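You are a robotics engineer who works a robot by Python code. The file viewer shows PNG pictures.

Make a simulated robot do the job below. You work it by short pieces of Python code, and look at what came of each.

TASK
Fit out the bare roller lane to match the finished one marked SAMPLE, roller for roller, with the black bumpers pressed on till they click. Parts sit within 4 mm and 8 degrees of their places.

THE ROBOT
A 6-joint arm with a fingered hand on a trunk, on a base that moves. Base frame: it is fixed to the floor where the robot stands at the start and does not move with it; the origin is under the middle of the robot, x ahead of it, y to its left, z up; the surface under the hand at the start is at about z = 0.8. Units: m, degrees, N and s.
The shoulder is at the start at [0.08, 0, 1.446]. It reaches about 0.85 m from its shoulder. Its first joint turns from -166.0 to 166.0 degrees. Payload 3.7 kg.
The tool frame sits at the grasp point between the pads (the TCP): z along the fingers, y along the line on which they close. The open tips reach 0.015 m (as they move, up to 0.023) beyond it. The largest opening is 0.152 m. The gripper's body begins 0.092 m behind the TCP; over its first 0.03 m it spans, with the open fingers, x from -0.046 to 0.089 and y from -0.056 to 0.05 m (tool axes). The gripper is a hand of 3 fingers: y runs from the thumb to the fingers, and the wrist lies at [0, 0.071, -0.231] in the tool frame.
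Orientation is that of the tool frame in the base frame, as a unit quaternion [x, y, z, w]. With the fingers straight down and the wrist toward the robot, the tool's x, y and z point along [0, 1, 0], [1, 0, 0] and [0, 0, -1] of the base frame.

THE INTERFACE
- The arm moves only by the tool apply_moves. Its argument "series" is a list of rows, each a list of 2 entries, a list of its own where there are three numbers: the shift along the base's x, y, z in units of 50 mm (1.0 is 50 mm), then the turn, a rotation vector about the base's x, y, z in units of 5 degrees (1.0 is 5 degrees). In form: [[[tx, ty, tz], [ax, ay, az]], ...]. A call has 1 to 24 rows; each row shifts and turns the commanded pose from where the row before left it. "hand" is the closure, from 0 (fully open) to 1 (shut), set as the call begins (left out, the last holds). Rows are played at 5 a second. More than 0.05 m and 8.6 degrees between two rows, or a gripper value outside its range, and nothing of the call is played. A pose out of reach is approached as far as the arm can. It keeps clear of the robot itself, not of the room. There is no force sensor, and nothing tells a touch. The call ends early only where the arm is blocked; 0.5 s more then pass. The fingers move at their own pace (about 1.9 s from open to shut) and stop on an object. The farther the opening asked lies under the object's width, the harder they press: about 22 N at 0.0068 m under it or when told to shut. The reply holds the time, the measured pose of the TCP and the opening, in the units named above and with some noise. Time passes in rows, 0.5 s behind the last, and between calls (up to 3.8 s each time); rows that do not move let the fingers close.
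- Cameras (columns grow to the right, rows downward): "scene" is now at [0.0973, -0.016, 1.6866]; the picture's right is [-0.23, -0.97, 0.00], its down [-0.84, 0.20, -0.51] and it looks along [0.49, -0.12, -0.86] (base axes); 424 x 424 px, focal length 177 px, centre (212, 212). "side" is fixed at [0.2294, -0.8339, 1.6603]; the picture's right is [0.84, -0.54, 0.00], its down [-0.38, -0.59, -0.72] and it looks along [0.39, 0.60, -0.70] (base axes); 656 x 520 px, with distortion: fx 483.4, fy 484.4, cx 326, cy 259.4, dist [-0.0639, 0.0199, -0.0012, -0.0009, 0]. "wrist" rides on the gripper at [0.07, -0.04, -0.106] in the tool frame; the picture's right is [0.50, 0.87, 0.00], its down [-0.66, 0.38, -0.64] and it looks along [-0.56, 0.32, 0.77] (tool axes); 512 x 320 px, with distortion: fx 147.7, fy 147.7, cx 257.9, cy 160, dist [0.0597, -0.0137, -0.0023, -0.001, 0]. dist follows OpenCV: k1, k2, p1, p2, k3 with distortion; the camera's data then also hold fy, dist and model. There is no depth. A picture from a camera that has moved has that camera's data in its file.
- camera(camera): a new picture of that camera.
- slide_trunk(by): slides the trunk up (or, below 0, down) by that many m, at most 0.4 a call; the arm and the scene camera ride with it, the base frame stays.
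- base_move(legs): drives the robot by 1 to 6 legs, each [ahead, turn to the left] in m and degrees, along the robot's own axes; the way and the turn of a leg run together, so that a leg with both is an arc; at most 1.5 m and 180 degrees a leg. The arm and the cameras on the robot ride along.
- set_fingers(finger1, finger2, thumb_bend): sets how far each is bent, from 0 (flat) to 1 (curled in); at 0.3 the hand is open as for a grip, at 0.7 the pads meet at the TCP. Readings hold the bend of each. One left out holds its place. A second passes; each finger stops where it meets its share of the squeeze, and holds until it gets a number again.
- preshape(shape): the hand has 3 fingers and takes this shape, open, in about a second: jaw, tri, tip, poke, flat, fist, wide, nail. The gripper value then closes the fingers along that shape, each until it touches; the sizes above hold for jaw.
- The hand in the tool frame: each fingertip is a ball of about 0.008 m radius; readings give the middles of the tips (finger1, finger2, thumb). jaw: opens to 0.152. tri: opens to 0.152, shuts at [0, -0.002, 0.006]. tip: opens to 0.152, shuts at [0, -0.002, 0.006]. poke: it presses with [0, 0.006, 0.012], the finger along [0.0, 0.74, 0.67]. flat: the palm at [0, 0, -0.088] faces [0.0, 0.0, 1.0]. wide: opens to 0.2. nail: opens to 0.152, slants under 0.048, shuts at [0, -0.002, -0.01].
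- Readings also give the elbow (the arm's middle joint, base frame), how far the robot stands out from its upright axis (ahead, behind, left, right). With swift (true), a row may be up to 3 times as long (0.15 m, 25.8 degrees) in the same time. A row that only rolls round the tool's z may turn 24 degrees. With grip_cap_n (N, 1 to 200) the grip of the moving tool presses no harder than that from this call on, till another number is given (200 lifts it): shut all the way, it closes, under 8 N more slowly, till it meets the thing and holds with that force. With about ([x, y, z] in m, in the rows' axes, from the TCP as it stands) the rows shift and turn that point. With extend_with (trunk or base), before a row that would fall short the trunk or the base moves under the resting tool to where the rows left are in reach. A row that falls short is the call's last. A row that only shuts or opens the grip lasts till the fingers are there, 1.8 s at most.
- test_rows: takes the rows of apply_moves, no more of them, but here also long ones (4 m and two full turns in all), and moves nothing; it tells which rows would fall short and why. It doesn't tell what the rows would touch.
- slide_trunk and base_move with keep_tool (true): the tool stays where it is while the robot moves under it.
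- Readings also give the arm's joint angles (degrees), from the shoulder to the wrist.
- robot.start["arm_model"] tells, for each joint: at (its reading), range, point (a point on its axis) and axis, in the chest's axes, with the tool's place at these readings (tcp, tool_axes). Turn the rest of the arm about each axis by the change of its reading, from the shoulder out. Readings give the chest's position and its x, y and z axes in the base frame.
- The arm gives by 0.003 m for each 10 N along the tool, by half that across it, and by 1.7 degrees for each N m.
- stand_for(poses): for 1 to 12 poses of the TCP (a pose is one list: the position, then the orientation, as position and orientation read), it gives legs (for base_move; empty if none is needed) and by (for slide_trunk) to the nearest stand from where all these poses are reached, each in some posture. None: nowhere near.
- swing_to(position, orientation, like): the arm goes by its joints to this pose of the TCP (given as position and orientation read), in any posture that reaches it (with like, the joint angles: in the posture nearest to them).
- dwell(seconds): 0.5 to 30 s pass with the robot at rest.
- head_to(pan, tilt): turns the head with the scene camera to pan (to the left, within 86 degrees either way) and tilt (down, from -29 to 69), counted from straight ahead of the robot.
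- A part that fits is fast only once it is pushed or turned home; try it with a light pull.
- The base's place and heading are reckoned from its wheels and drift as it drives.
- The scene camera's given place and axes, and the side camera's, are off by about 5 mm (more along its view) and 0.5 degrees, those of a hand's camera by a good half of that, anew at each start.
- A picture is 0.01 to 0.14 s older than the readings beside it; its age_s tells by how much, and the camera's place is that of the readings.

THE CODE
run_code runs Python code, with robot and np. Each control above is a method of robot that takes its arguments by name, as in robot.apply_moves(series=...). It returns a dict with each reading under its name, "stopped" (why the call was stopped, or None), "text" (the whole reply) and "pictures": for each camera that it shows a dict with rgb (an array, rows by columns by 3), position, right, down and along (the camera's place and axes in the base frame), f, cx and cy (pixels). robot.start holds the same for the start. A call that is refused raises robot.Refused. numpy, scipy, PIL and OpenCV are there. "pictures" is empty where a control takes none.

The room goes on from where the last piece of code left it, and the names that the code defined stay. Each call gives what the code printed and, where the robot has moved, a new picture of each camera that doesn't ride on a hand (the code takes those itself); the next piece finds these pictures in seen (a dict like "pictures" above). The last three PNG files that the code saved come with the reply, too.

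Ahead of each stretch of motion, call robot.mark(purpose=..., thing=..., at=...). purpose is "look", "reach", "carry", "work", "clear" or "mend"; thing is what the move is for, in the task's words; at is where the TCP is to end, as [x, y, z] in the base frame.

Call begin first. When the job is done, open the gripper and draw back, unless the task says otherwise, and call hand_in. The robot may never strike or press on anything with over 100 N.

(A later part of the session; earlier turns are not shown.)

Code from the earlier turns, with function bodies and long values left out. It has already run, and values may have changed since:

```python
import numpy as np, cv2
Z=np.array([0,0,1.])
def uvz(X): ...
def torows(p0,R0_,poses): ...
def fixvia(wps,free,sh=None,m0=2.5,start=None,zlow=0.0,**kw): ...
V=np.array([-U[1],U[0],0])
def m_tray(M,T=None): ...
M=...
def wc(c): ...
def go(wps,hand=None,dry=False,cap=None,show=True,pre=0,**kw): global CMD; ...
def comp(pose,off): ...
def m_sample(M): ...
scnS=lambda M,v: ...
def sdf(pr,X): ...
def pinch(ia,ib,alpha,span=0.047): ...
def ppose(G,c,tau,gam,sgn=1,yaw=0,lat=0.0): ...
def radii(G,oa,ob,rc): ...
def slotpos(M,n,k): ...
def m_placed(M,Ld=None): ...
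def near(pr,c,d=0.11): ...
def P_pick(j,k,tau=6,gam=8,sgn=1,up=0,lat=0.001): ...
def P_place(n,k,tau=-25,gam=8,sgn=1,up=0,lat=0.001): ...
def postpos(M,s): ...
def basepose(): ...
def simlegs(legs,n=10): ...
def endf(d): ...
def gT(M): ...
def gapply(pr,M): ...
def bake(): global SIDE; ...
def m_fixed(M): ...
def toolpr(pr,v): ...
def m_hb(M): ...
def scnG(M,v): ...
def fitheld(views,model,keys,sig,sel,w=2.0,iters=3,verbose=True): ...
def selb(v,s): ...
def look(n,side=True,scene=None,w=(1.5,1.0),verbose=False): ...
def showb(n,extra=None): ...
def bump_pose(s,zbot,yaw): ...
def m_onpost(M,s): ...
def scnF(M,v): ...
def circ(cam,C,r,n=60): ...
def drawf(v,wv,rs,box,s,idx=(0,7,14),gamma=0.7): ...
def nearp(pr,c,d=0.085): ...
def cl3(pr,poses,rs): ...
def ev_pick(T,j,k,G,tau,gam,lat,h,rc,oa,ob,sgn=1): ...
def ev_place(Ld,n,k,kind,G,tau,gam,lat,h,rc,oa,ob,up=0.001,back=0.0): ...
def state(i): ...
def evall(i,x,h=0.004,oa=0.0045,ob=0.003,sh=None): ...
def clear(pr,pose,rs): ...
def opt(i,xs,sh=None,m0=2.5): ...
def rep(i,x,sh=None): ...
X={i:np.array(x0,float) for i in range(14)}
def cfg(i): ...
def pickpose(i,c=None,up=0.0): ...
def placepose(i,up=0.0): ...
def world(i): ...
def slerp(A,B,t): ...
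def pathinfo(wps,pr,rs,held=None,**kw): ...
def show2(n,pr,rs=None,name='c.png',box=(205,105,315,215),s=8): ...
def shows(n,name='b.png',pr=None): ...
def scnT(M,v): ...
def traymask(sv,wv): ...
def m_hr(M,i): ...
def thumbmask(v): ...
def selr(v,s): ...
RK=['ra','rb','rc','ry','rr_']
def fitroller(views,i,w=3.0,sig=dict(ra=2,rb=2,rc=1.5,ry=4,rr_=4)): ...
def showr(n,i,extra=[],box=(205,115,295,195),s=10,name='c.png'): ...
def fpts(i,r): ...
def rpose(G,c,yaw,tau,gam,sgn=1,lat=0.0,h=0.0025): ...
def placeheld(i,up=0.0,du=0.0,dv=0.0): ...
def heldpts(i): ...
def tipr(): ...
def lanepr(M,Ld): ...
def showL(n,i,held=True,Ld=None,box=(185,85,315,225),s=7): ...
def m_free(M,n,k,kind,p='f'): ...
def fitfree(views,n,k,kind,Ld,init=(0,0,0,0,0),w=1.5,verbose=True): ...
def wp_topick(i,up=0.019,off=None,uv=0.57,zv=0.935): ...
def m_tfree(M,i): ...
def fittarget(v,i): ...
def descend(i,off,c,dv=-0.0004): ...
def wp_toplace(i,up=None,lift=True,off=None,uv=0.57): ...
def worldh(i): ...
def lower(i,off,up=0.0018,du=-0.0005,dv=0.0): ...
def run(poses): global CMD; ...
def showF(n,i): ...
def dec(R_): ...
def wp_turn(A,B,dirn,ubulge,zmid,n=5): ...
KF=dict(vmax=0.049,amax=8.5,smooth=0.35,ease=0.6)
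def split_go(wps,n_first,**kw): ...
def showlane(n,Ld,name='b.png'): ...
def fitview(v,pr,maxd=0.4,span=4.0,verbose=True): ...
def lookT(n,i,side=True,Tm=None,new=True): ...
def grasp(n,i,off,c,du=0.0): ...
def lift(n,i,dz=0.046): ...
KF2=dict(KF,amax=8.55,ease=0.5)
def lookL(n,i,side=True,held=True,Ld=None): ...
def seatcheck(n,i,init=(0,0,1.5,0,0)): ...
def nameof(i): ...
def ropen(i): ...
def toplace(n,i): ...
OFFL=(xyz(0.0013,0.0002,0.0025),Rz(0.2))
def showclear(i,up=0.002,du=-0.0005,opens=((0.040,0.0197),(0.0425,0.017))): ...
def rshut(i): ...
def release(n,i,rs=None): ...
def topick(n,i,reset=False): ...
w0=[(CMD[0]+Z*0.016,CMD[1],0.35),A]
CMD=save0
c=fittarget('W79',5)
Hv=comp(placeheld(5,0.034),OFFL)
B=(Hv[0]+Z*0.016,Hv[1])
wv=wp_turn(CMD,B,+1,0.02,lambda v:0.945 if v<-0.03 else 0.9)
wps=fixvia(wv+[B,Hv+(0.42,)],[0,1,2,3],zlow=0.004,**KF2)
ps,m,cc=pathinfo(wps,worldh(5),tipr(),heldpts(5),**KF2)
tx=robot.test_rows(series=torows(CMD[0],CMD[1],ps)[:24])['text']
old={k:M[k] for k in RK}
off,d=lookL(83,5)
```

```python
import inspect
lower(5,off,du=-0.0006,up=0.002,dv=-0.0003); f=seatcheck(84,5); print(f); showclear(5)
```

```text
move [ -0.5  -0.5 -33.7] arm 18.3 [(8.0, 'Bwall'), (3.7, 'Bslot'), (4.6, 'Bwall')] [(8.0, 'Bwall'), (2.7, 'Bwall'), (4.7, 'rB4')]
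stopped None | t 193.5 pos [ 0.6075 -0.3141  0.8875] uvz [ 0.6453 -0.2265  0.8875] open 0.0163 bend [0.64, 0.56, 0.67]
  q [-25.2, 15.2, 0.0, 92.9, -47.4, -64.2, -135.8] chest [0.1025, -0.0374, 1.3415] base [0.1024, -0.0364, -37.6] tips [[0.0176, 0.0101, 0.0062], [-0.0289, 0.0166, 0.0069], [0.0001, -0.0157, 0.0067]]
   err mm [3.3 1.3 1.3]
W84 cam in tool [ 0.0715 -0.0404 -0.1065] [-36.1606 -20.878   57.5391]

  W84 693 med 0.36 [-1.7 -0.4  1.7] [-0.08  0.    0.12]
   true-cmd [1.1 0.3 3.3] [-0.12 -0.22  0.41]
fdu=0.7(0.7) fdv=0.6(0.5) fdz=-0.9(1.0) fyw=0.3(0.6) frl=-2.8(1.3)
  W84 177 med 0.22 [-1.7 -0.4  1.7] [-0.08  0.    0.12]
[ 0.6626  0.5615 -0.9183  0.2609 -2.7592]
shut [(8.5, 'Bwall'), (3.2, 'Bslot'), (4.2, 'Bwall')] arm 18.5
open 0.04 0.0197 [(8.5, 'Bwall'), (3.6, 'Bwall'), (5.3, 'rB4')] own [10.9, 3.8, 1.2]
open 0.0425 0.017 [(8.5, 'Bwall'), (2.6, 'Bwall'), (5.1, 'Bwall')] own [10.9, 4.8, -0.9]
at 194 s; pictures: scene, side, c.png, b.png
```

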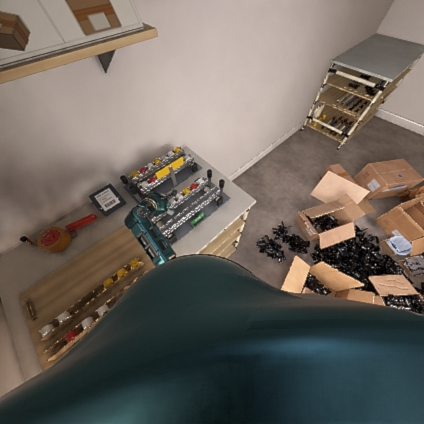

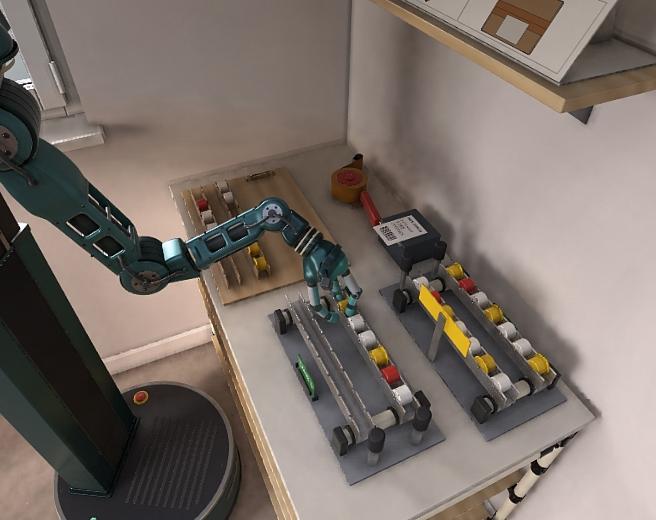

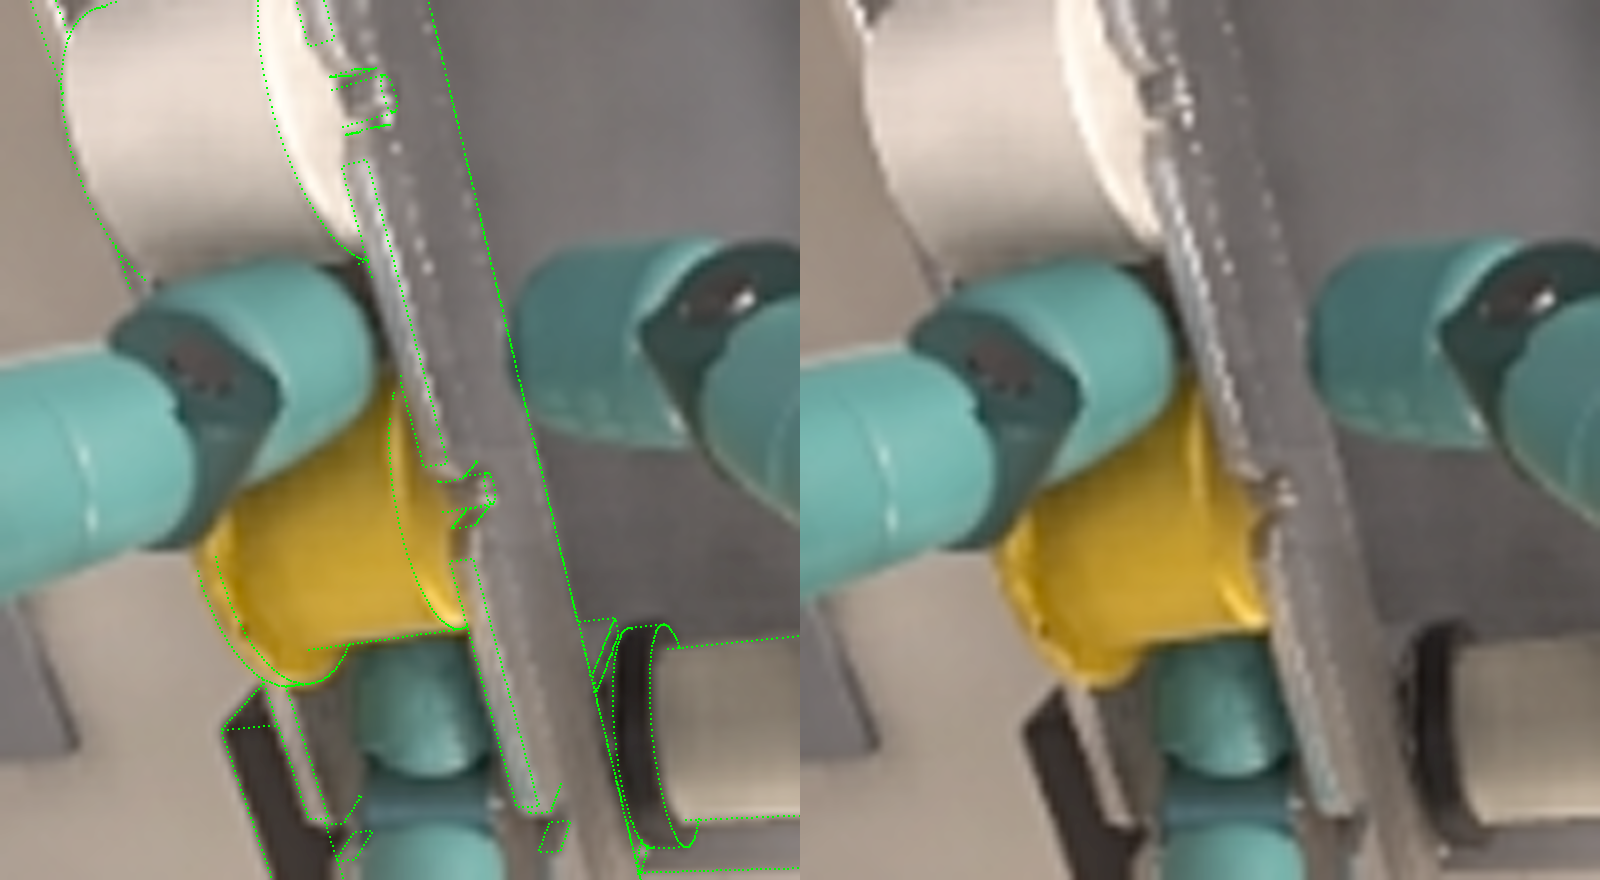

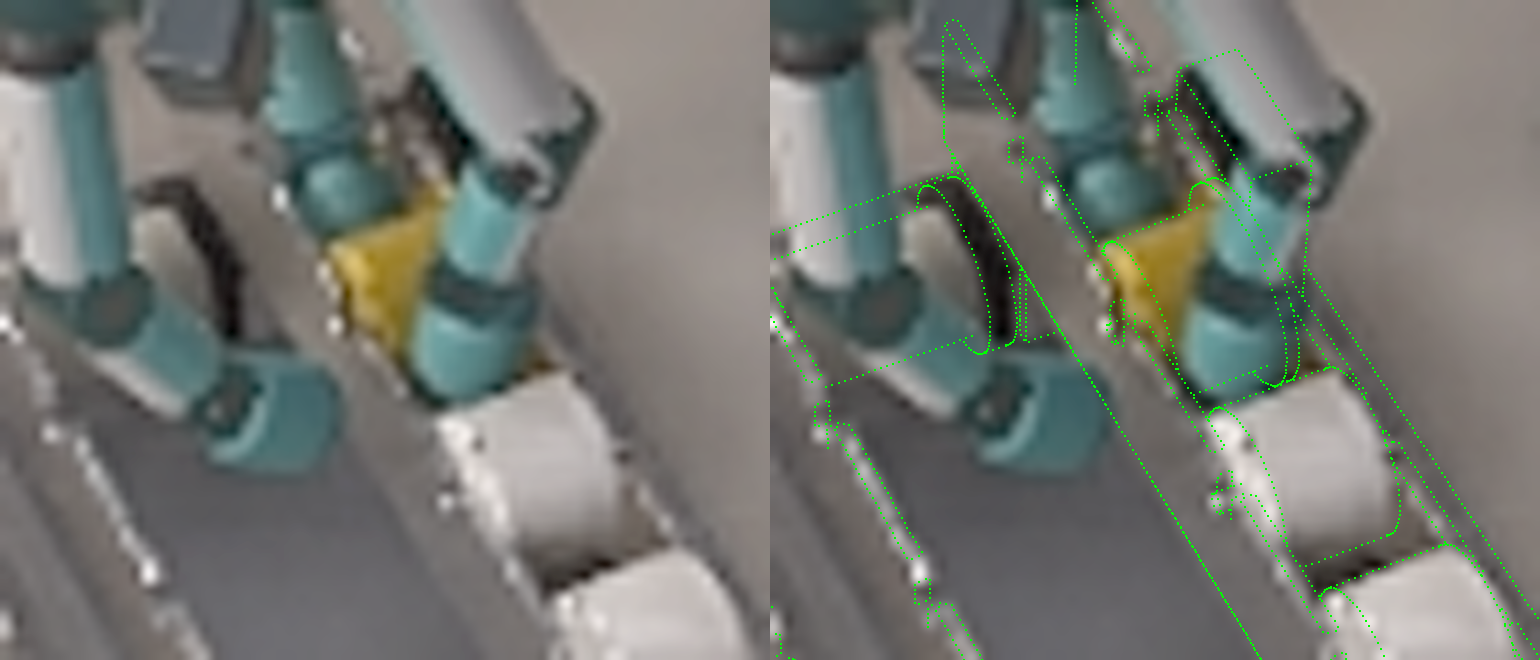

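```python
print(ropen(5),ropen(6),tipr())
r=ropen(5); release(85,5,rs=(None,r[1],max(r[2],0.020)))
```

```text
(None, np.float64(0.040146222826256045), np.float64(0.018674691396837265)) (None, np.float64(0.03991540242363319), np.float64(0.01897113017970269)) [np.float64(0.02029211669589942), np.float64(0.03332821627390221), np.float64(0.015700318468107582)]
stopped None | t 194.8 pos [ 0.6073 -0.3124  0.8881] uvz [ 0.6449 -0.2248  0.8881] open 0.021 bend [0.64, 0.53, 0.64]
  q [-25.2, 15.2, 0.0, 93.1, -47.4, -64.4, -135.9] chest [0.1023, -0.0364, 1.3405] base [0.1024, -0.0363, -37.6] tips [[0.0176, 0.0101, 0.0062], [-0.0349, 0.0205, 0.0064], [0.0001, -0.022, 0.0067]]
W85 cam in tool [ 0.0728 -0.0408 -0.1071] [-36.2805 -20.9714  57.5324]

  W85 736 med 0.41 [-1.1 -0.4  1.3] [-0.04 -0.06  0.05]
   true-cmd [0.9 1.7 4. ] [-0.07 -0.46  0.39]
fdu=0.3(0.7) fdv=0.9(0.4) fdz=-0.4(0.9) fyw=-0.0(0.6) frl=1.1(1.3)
  W85 198 med 0.14 [-1.1 -0.4  1.3] [-0.04 -0.06  0.05]
   own clearance [10.6  5.1  2.1]
at 195 s; pictures: scene, side, a.png, b.png
```

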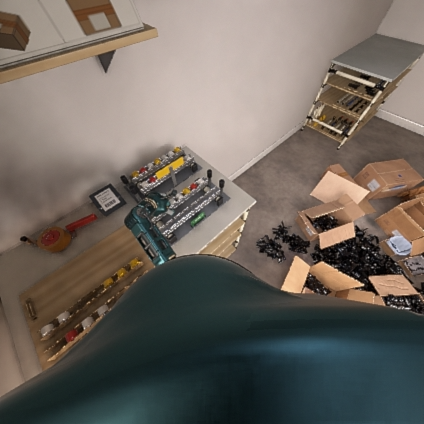

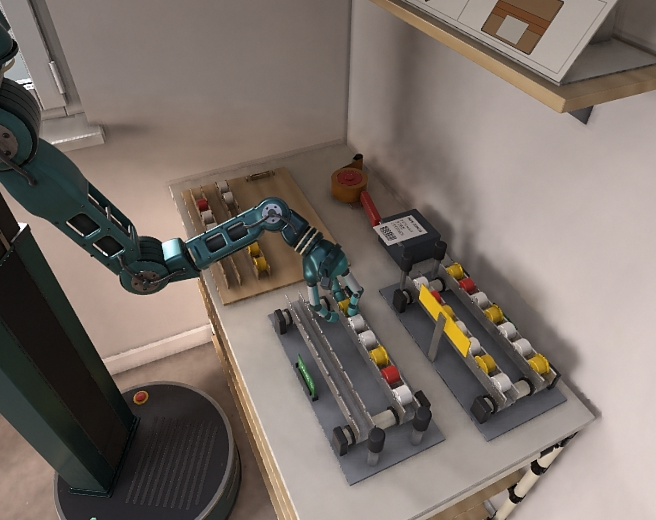

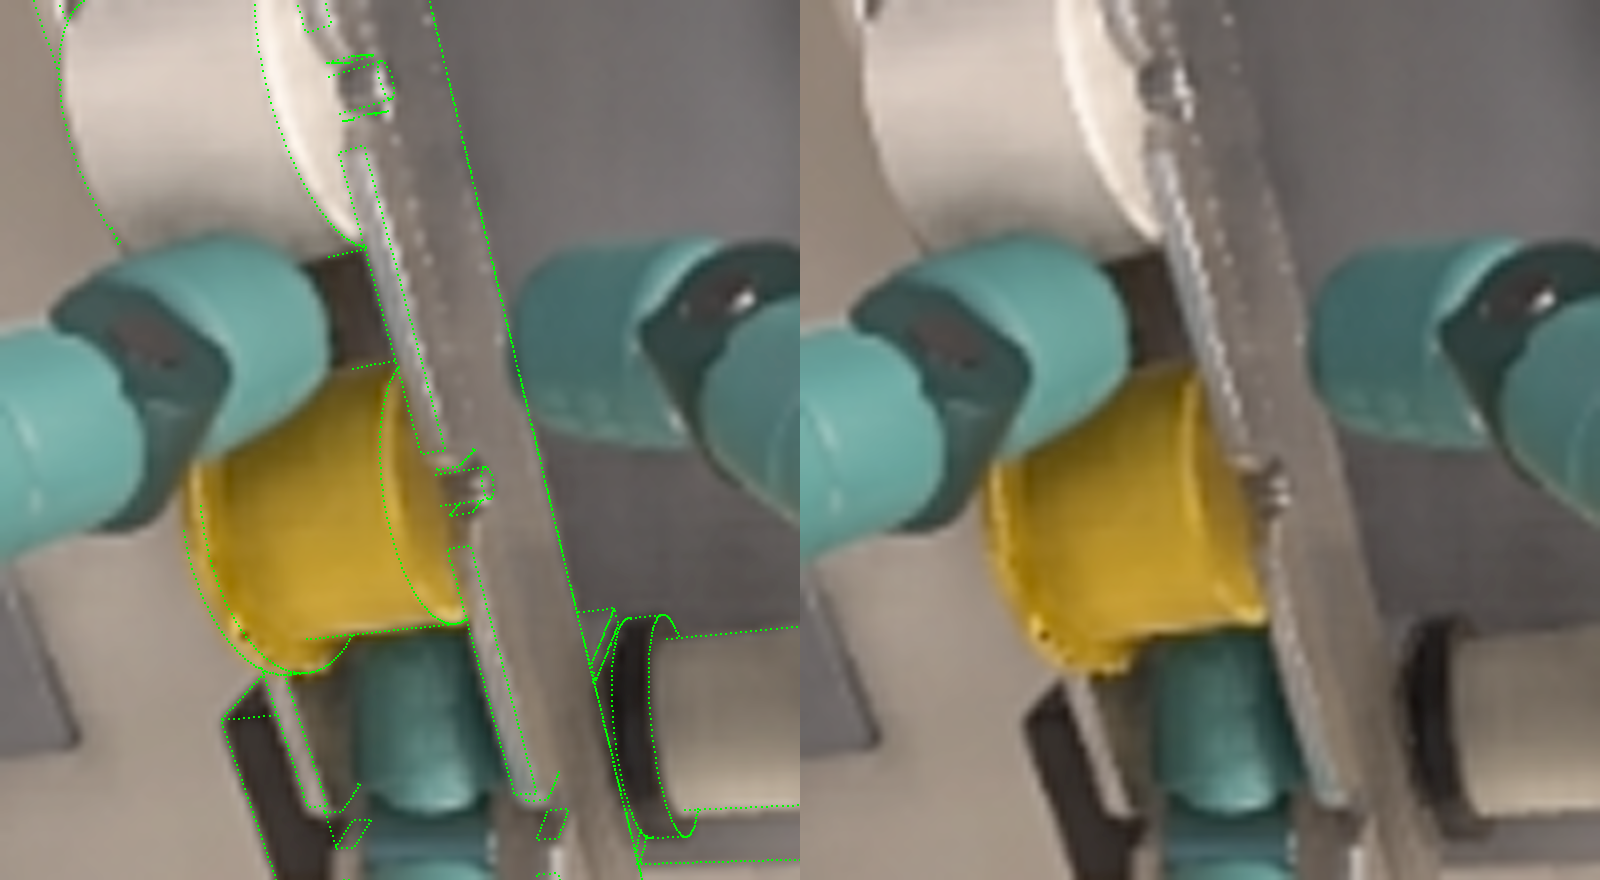

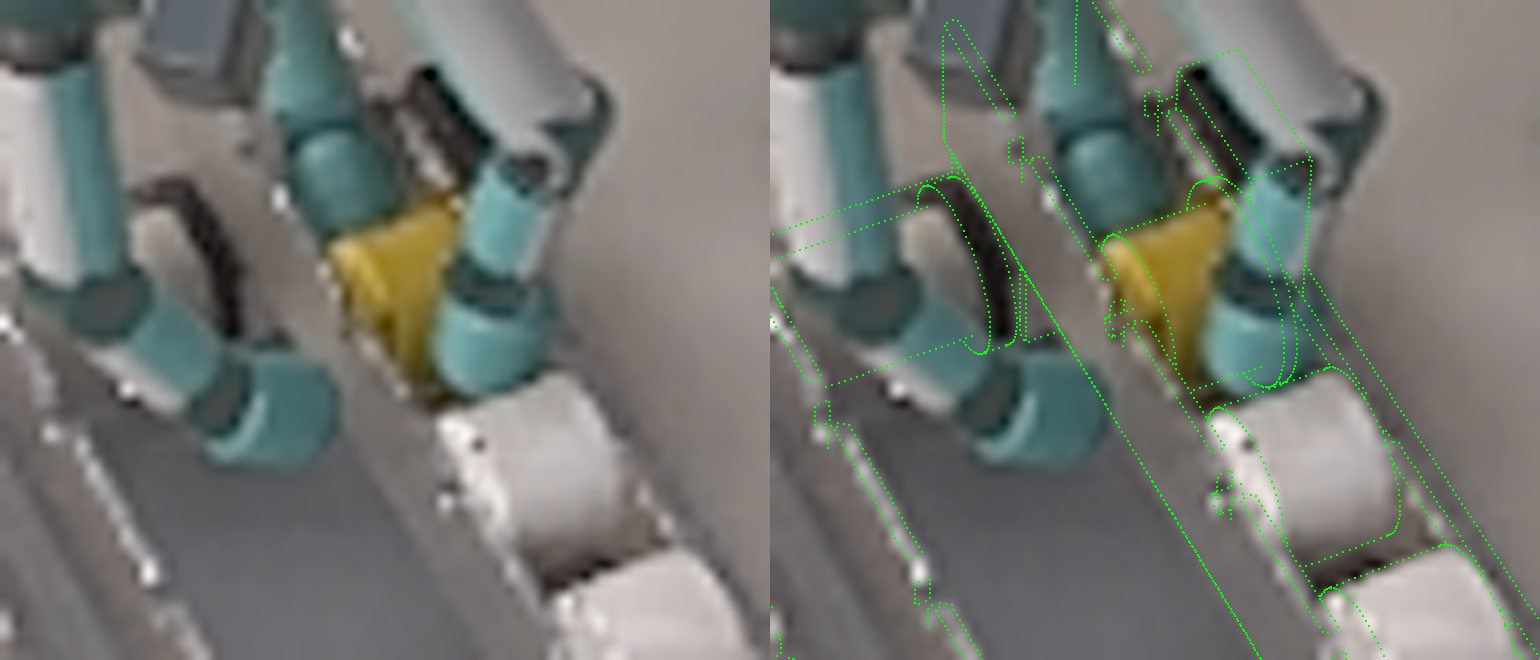

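```python
off,c=topick(86,6)
```

```text
arm [18, 19, 19, 18, 18, 18, 19, 15, 12, 10, 9, 9, 10, 13, 16, 16]
   clear [4, 14, 31, 45, 54, 99, 70, 60, 53, 46, 49, 48, 34, 23, 12, 7]
   rows 16 q4 min 57 q6 min -106 max -66 q7 -142..-78 maxstep 9 elbow z 1.02
stopped None | t 198.6 pos [0.5799 0.2236 0.8568] uvz [0.5431 0.3021 0.8568] open 0.021 bend [0.64, 0.53, 0.63]
  q [-85.1, 38.1, 0.0, 56.1, -44.9, -97.6, -77.5] chest [0.1035, -0.0367, 1.3417] base [0.1024, -0.0364, -37.6] tips [[0.0176, 0.0101, 0.0062], [-0.0349, 0.0205, 0.0064], [0.0001, -0.0218, 0.0069]]
   err mm [ 1.7 -0.3  1.2] deg [ 0.03  0.05 -0.01]
W86 cam in tool [ 0.0702 -0.0407 -0.1065] [-36.2495 -20.9464  57.3682]

  W86 717 med 0.24 [-1.7 -0.4 -0.1] [ 0.02 -0.16  0.05]
   true-cmd [ 0.1 -1.   1.4] [ 0.04 -0.13  0.08]
   true-wanted [ 1.1  0.6 17.4] [ 0.04 -0.13  0.08]
fdu=0.2(0.2) fdv=-0.1(0.2) fyw=-0.5(0.9)
  W86 121 med 0.13 [-1.7 -0.4 -0.1] [ 0.02 -0.16  0.05]
   open radii [20.3 40.5 21.8] clear [(1.1, 'twall:7'), (2.9, 't16:4'), (1.5, 'twall:2')]
at 199 s; pictures: scene, side, c.png, b.png
```

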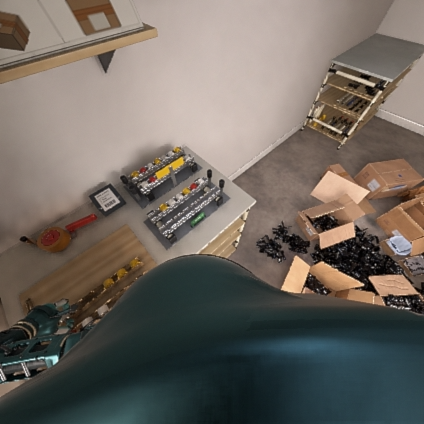

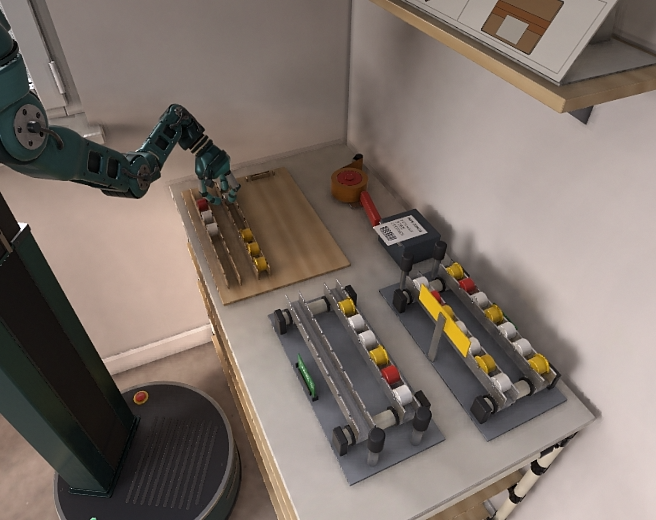

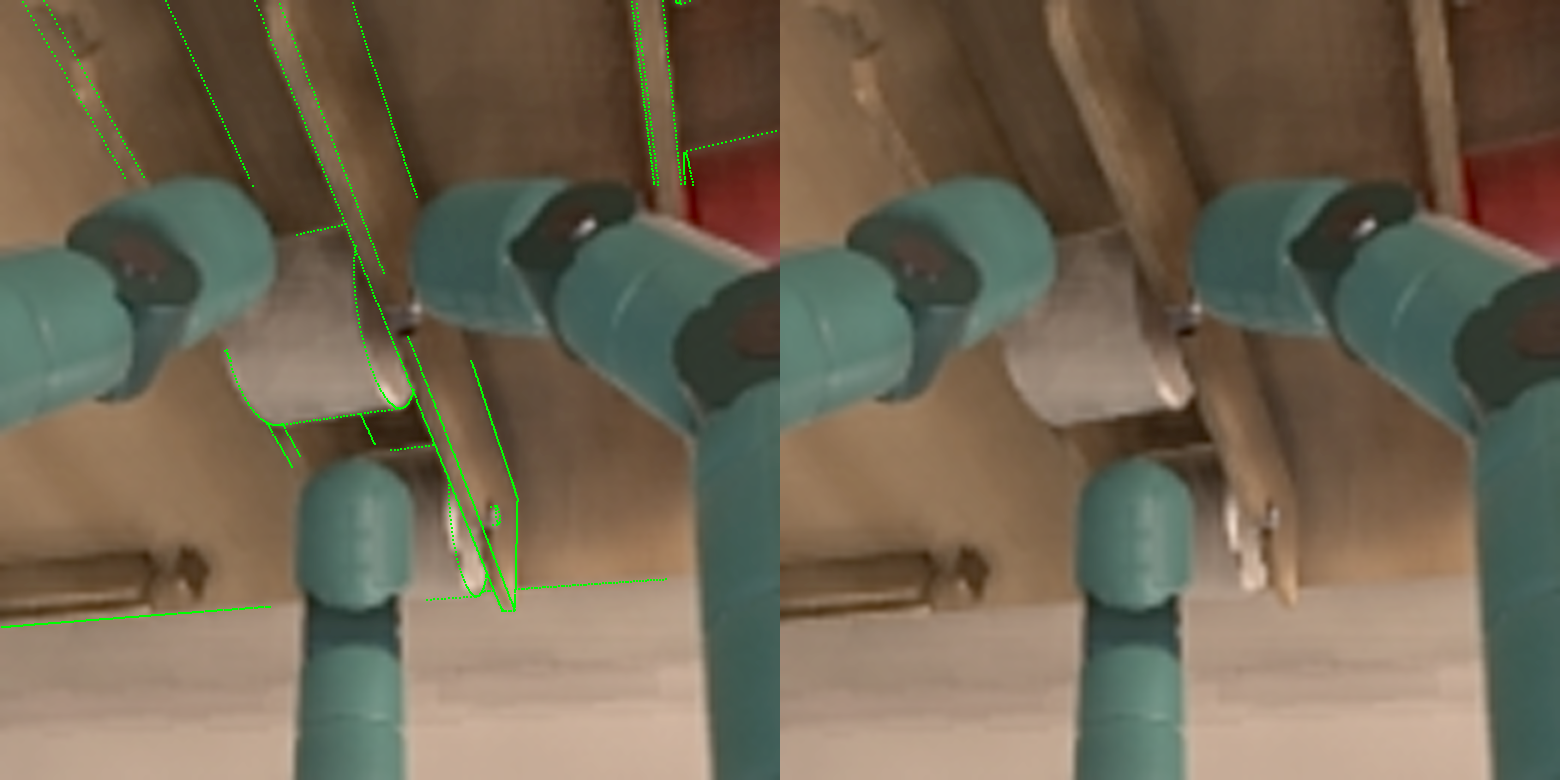

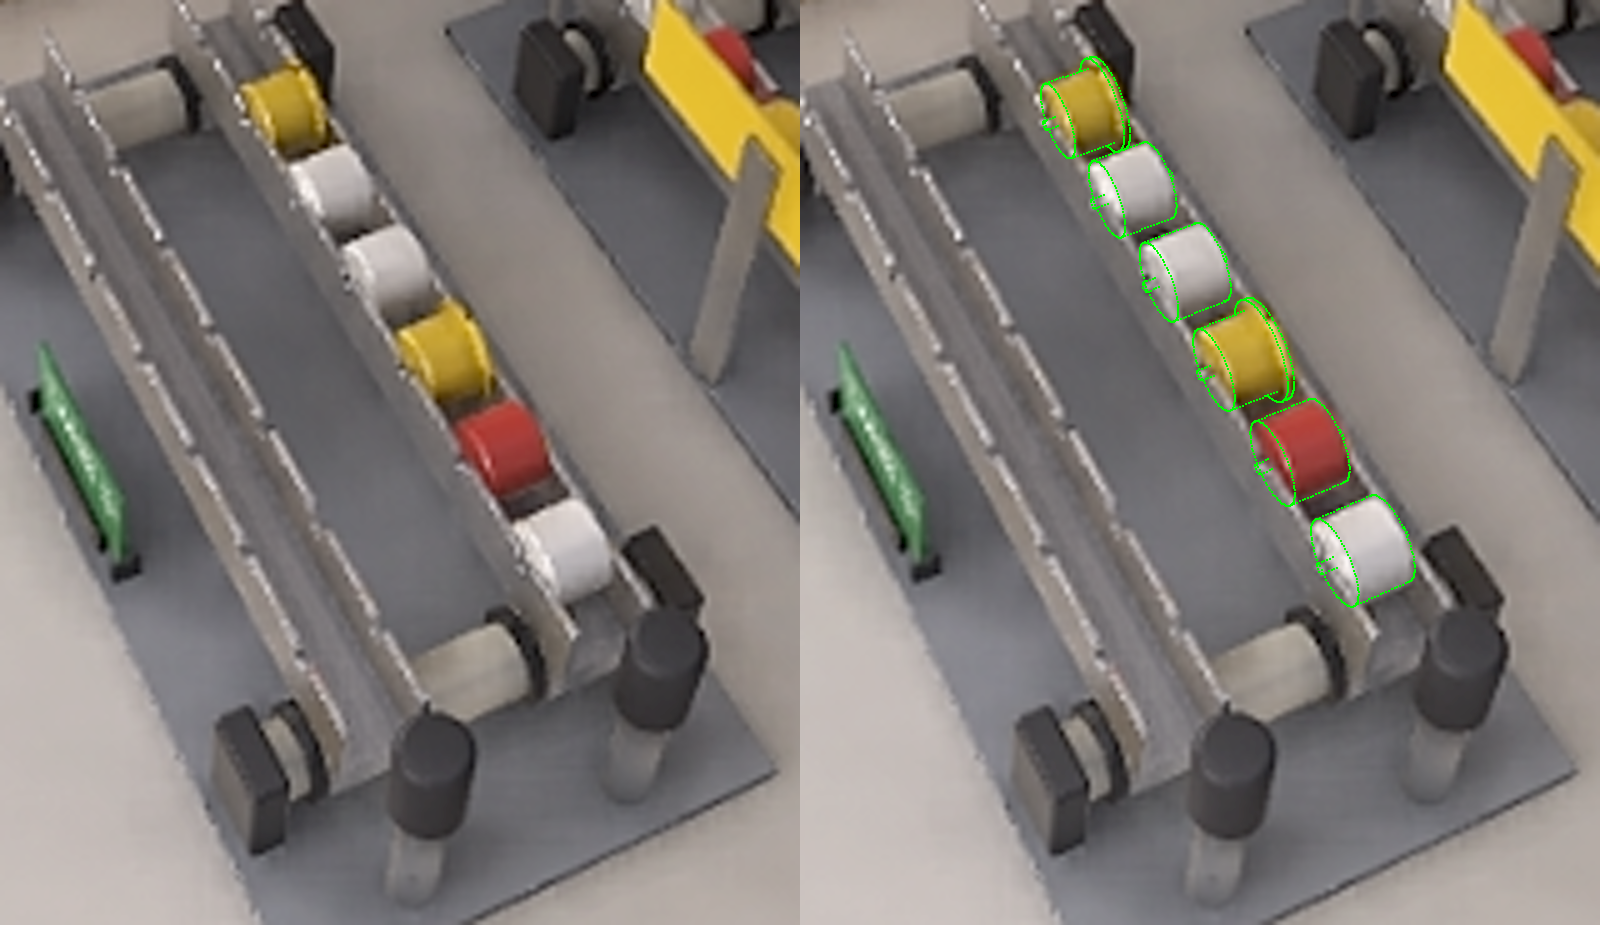

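```python
print(rshut(6)); grasp(87,6,off,c)
```

```text
(None, np.float64(0.03031540242363319), np.float64(0.01437113017970269))
   rows 3 q4 min 52 q6 min -97 max -95 q7 -77..-75 maxstep 2 elbow z 1.09
stopped None | t 199.7 pos [0.5804 0.2242 0.8392] uvz [0.5435 0.3028 0.8392] open 0.0198 bend [0.65, 0.53, 0.63]
  q [-85.1, 38.4, 0.0, 51.9, -44.5, -94.7, -74.7] chest [0.1036, -0.0366, 1.3417] base [0.1024, -0.0364, -37.6] tips [[0.0155, 0.0092, 0.006], [-0.0349, 0.0205, 0.0064], [0.0001, -0.0218, 0.0069]]
   err mm [3.  0.8 0.9] deg [ 0.06 -0.08  0.19]
W87 cam in tool [ 0.0724 -0.0407 -0.1064] [-36.2928 -20.9612  57.5548]

  W87 715 med 0.22 [-1.7 -0.5  0.8] [ 0.07 -0.17  0.08]
   true-cmd [ 0.7 -0.7  1.9] [ 0.17 -0.24  0.21]
   true-wanted [0.8 0.5 0.5] [ 0.13 -0.11  0.12]
   vs roller [0.6 0.5 0.5]
stopped None | t 200.8 pos [0.5814 0.2237 0.8385] uvz [0.5446 0.3024 0.8385] open 0.0158 bend [0.65, 0.56, 0.65]
  q [-85.1, 38.4, 0.0, 51.9, -44.5, -94.6, -74.7] chest [0.1027, -0.0373, 1.3406] base [0.1024, -0.0364, -37.6] tips [[0.0178, 0.0112, 0.0053], [-0.0305, 0.0173, 0.0074], [-0.0005, -0.0154, 0.0061]]
   radii [21.  35.1 15.4]
W88 cam in tool [ 0.0717 -0.0387 -0.1069] [-36.31   -21.1484  57.4591]
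at 201 s; pictures: scene, side, c.png, a.png
```

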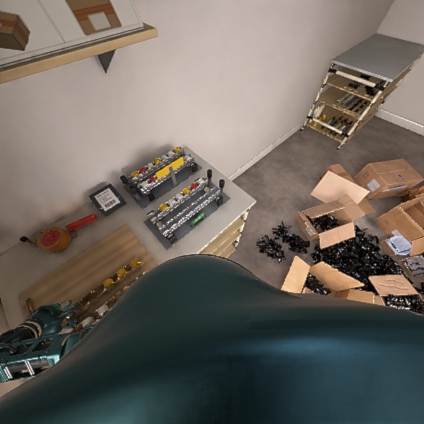

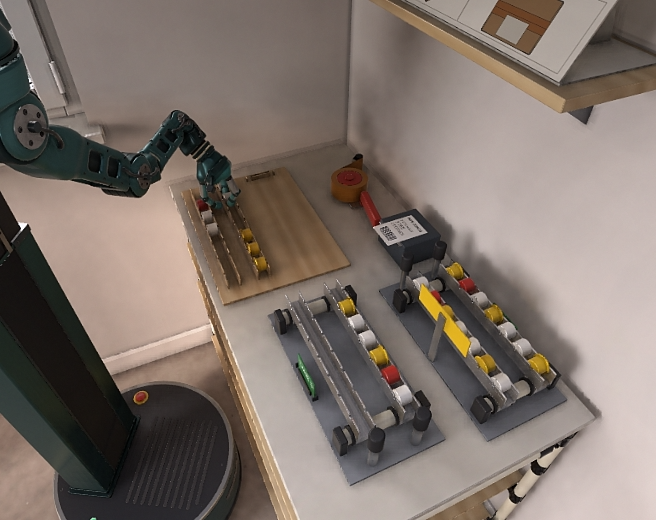

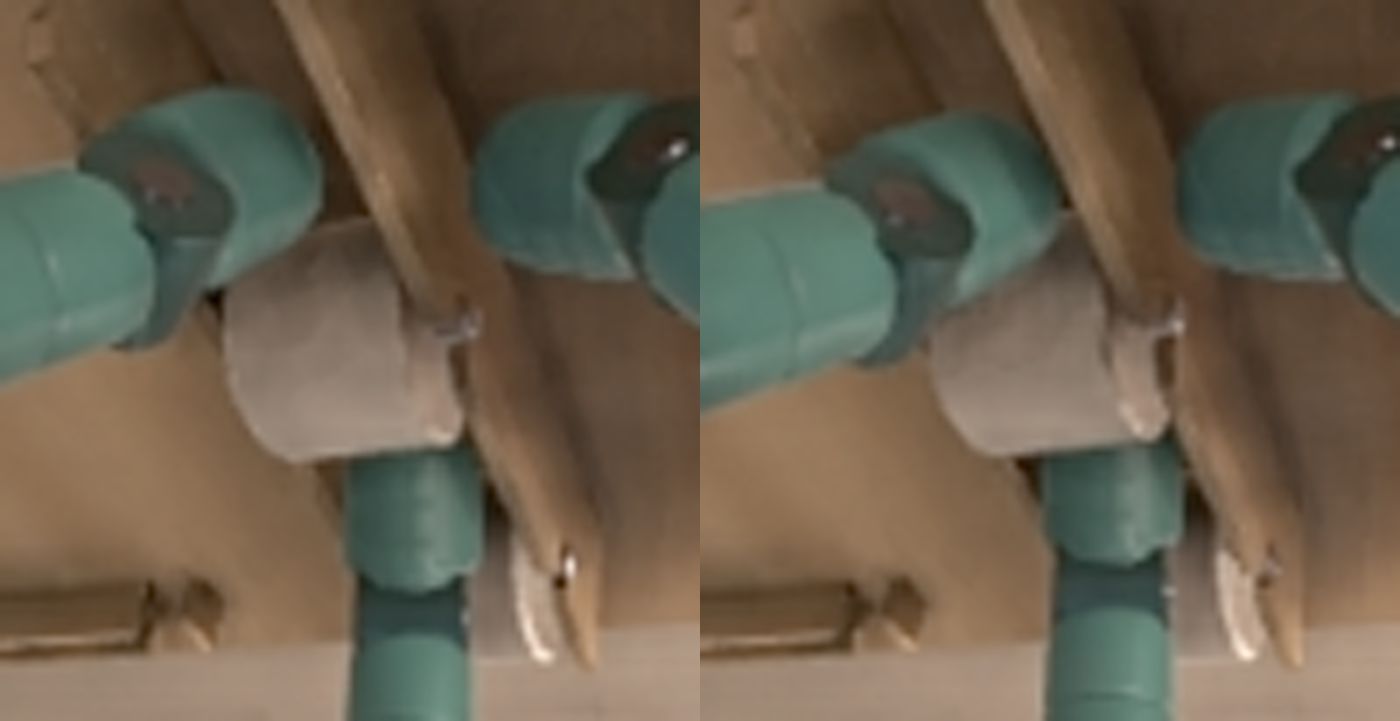

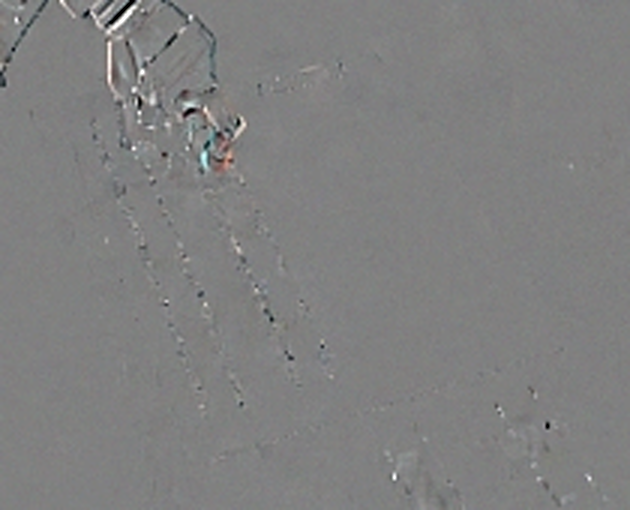

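```python
lift(89,6)
```

```text
rows 4 q4 min 53 q6 min -102 max -96 q7 -82..-75 maxstep 5 elbow z 1.09
stopped None | t 202.1 pos [0.5786 0.224  0.8842] uvz [0.5418 0.3023 0.8842] open 0.0174 bend [0.64, 0.57, 0.66]
  q [-85.3, 37.9, 0.0, 62.8, -45.7, -102.2, -82.0] chest [0.1023, -0.0373, 1.3406] base [0.1024, -0.0363, -37.6] tips [[0.0174, 0.0101, 0.007], [-0.0294, 0.0171, 0.0074], [0.0001, -0.0169, 0.0073]]
   err mm [ 1.3  0.4 -0.1] deg [ 0.06 -0.08  0.19]
W89 cam in tool [ 0.0714 -0.0388 -0.1073] [-36.2141 -21.0047  57.5133]
ra=-1.8(0.2) rb=-2.9(0.3) rc=-0.8(0.3) ry=0.7(0.4) rr_=-1.4(0.3) n [248] med 0.44
   radii [20.1 34.  16.9]
at 202 s; pictures: scene, side, a.png
```

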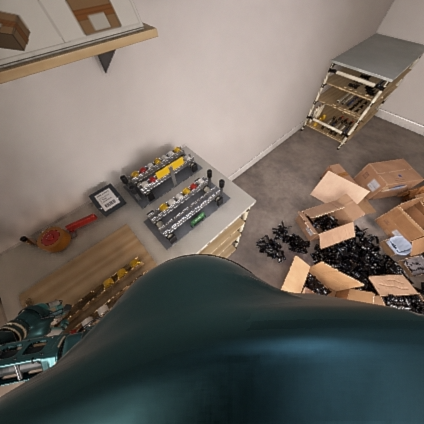

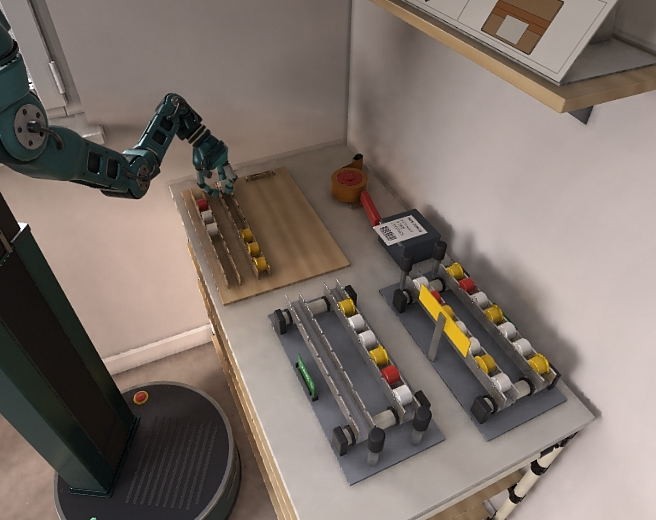

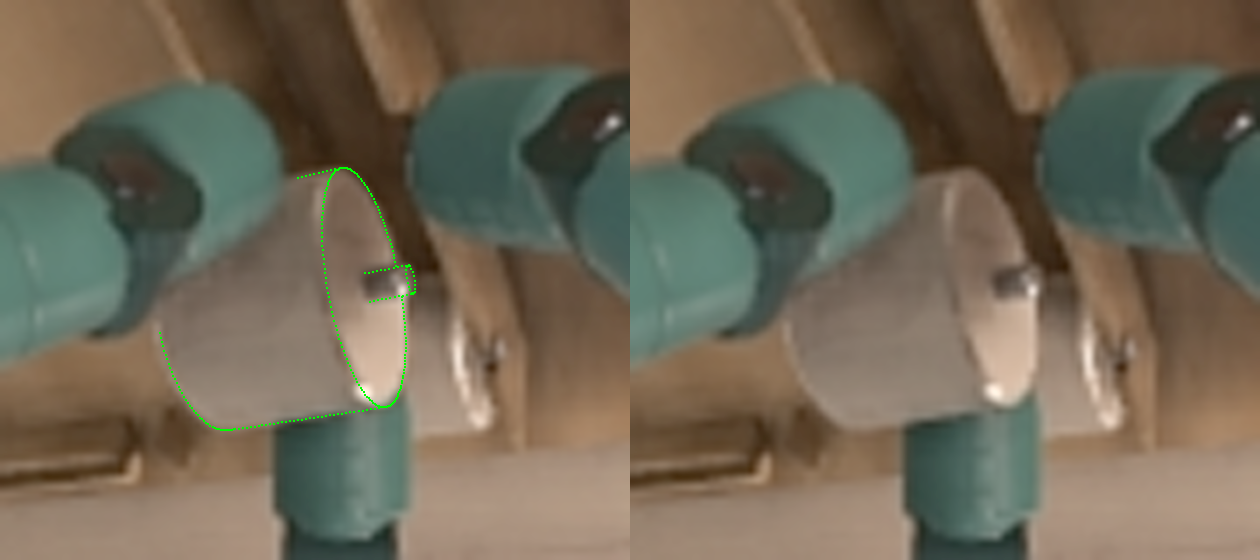

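```python
off=toplace(90,6); showclear(6)
```

```text
arm [11, 8, 8, 8, 10, 12, 15, 18, 19, 21, 21, 21, 21, 20]
   clear [27, 40, 45, 42, 50, 53, 58, 99, 72, 44, 28, 21, 10, 4]
   rows 14 q4 min 69 q6 min -107 max -75 q7 -139..-87 maxstep 10 elbow z 1.02
stopped None | t 205.4 pos [ 0.6167 -0.2689  0.9172] uvz [ 0.6481 -0.1805  0.9172] open 0.0173 bend [0.64, 0.57, 0.66]
  q [-33.6, 18.9, 0.0, 93.4, -52.9, -74.8, -137.1] chest [0.1026, -0.0359, 1.3407] base [0.1024, -0.0363, -37.6] tips [[0.0174, 0.0101, 0.007], [-0.0294, 0.0171, 0.0074], [0.0001, -0.0169, 0.0073]]
   err mm [ 2.2 -0.4  2.3] deg [0.14 0.01 0.04]
W90 cam in tool [ 0.0706 -0.0395 -0.1061] [-36.4223 -20.9966  57.3863]
ra=-1.0(0.1) rb=-2.1(0.3) rc=-1.7(0.3) ry=3.2(0.3) rr_=0.6(0.3) n [247] med 0.19

  W90 597 med 0.32 [-0.2  0.2  1.5] [-0.02  0.05  0.14]
   true-cmd [1.5 0.  3.8] [0.22 0.05 0.23]
   roller-seat [ 1.   0.3 29.7] yaw 1.5 roll 2.9
shut [(6.7, 'Bwall'), (2.7, 'Bslot'), (6.4, 'Bwall')] arm 19.0
open 0.04 0.0197 [(6.7, 'Bwall'), (1.7, 'Blow'), (5.3, 'rB5f')] own [8.6, 3.9, 0.5]
open 0.0425 0.017 [(6.7, 'Bwall'), (1.1, 'Blow'), (6.5, 'Bwall')] own [8.6, 6.1, -1.6]
at 205 s; pictures: scene, side, c.png, b.png
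```

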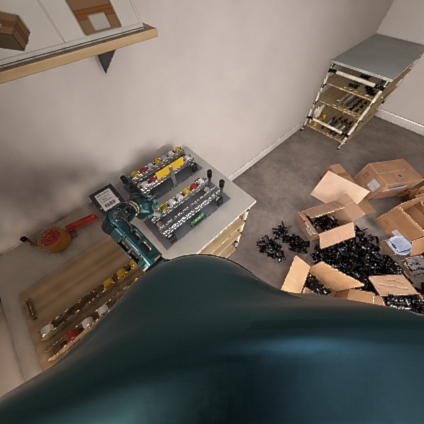

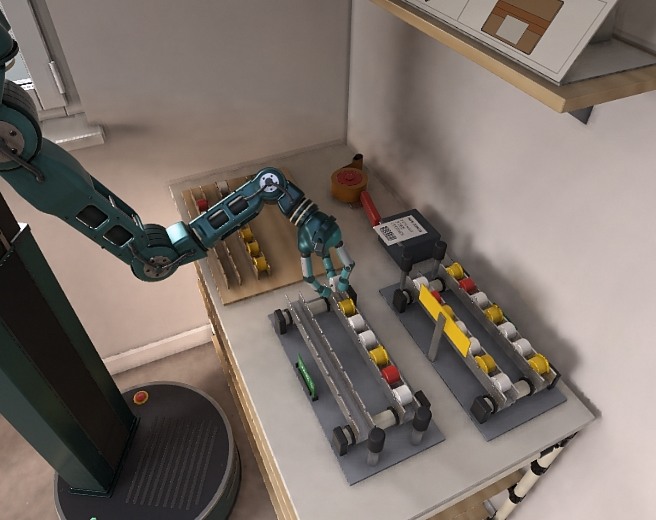

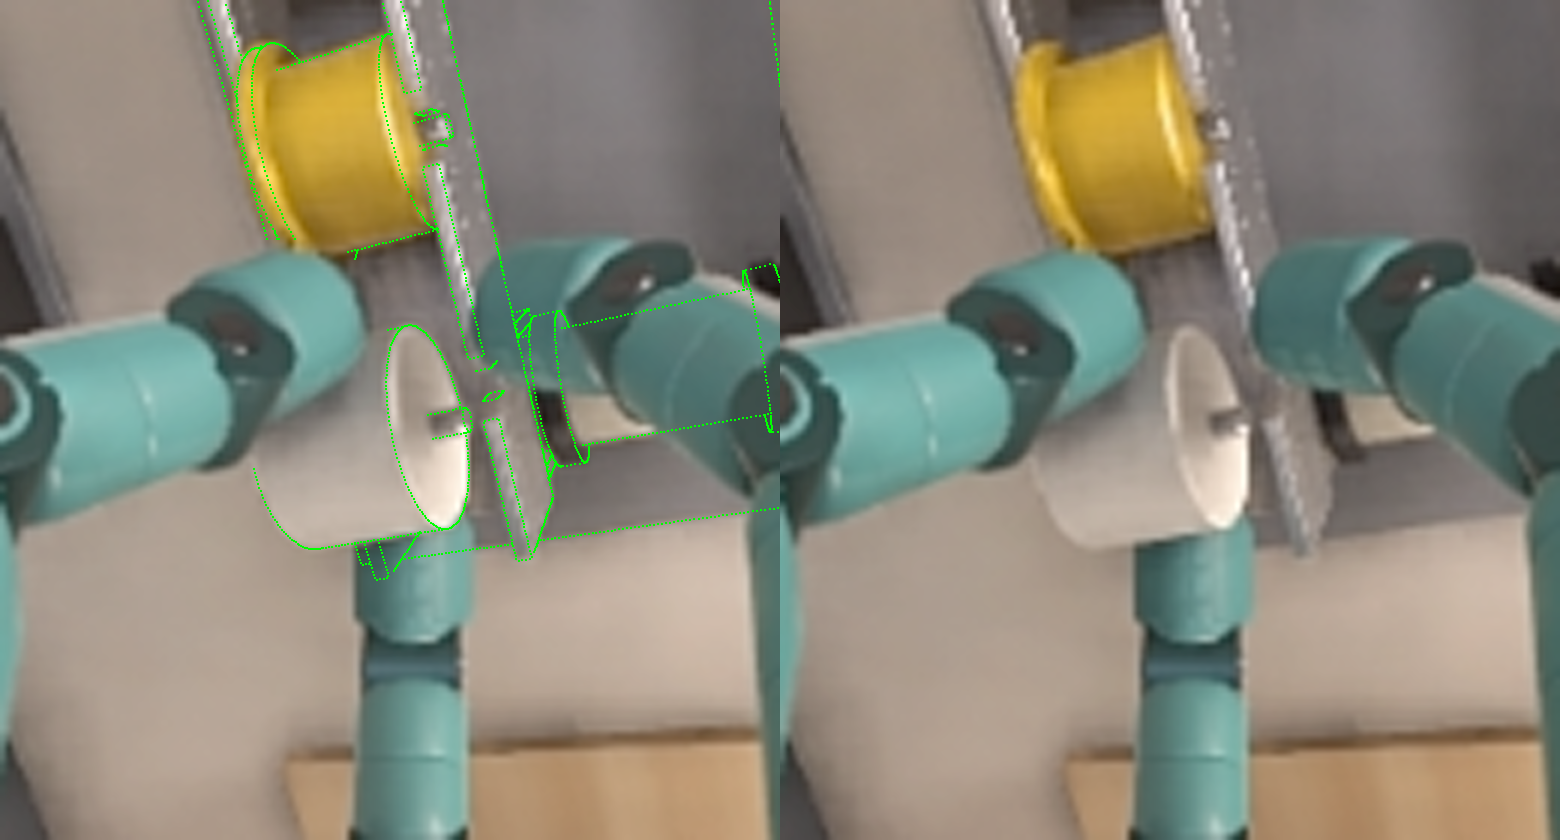

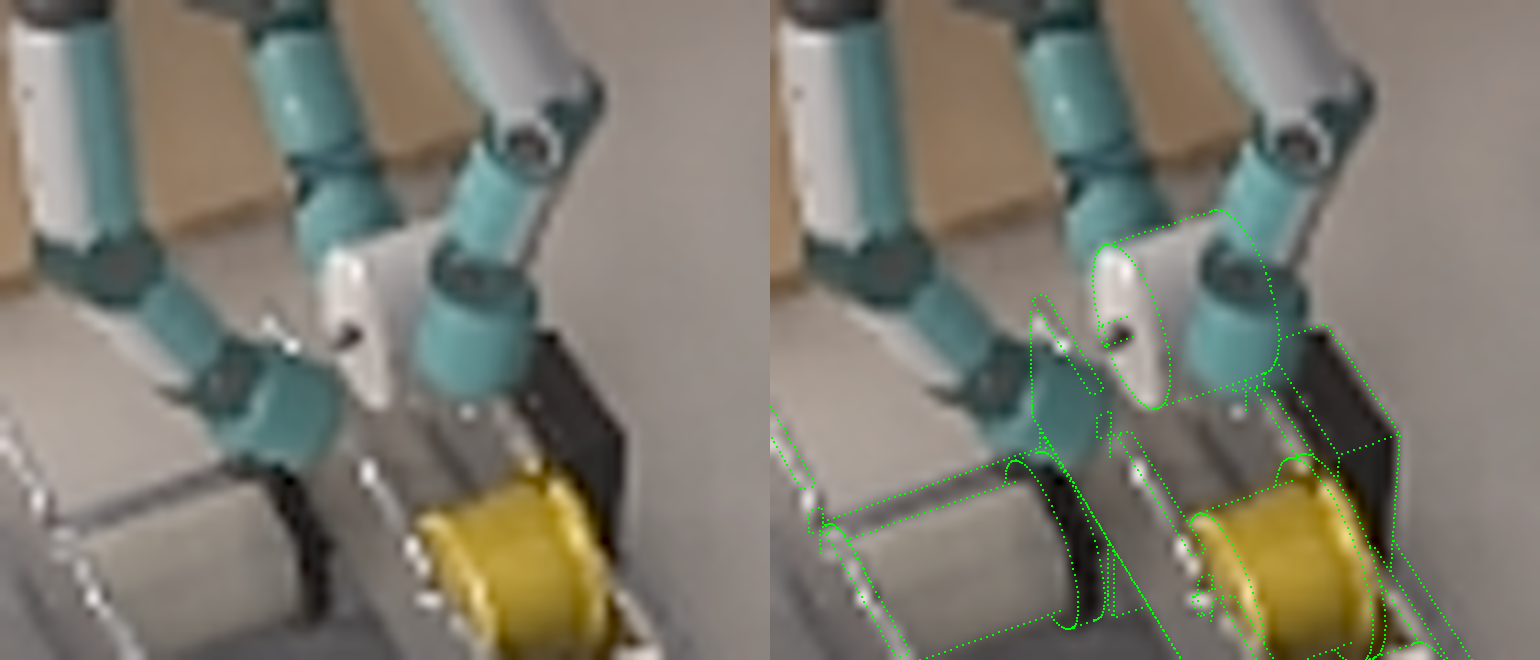

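```python
lower(6,off,du=-0.0006,up=0.002,dv=-0.0003); f=seatcheck(91,6); print(f); showclear(6,opens=((0.040,0.0205),(0.039,0.0205)))
```

```text
move [ -2.1  -0.1 -28.7] arm 18.8 [(6.2, 'Bwall'), (2.3, 'Bslot'), (6.9, 'Bwall')] [(6.2, 'Bwall'), (0.9, 'Blow'), (3.9, 'rB5f')]
stopped None | t 206.7 pos [ 0.6142 -0.2676  0.8869] uvz [ 0.6455 -0.1795  0.8869] open 0.0173 bend [0.64, 0.57, 0.66]
  q [-34.3, 16.5, 0.0, 89.4, -57.1, -70.9, -128.2] chest [0.1028, -0.036, 1.3406] base [0.1024, -0.0364, -37.6] tips [[0.0174, 0.0101, 0.007], [-0.0294, 0.0171, 0.0074], [0.0001, -0.0169, 0.0073]]
   err mm [1.6 0.6 0.7]
W91 cam in tool [ 0.0705 -0.0402 -0.1072] [-36.3637 -20.9177  57.5167]

  W91 578 med 0.32 [-0.  -0.4  2.5] [-0.06  0.02  0.1 ]
   true-cmd [1.3 0.4 3.8] [-0.19  0.05  0.31]
fdu=-0.1(0.6) fdv=0.0(0.4) fdz=1.8(1.0) fyw=-0.3(0.7) frl=-1.4(1.3)
  W91 148 med 0.12 [-0.  -0.4  2.5] [-0.06  0.02  0.1 ]
[-0.1433  0.0034  1.7593 -0.3483 -1.3851]
shut [(6.7, 'Bwall'), (2.7, 'Bslot'), (6.4, 'Bwall')] arm 19.0
open 0.04 0.0205 [(6.7, 'Bwall'), (1.7, 'Blow'), (4.8, 'rB5f')] own [8.6, 3.9, 1.1]
open 0.039 0.0205 [(6.7, 'Bwall'), (1.8, 'Bslot'), (4.8, 'rB5f')] own [8.6, 3.0, 1.1]
at 207 s; pictures: scene, side, c.png, b.png
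```

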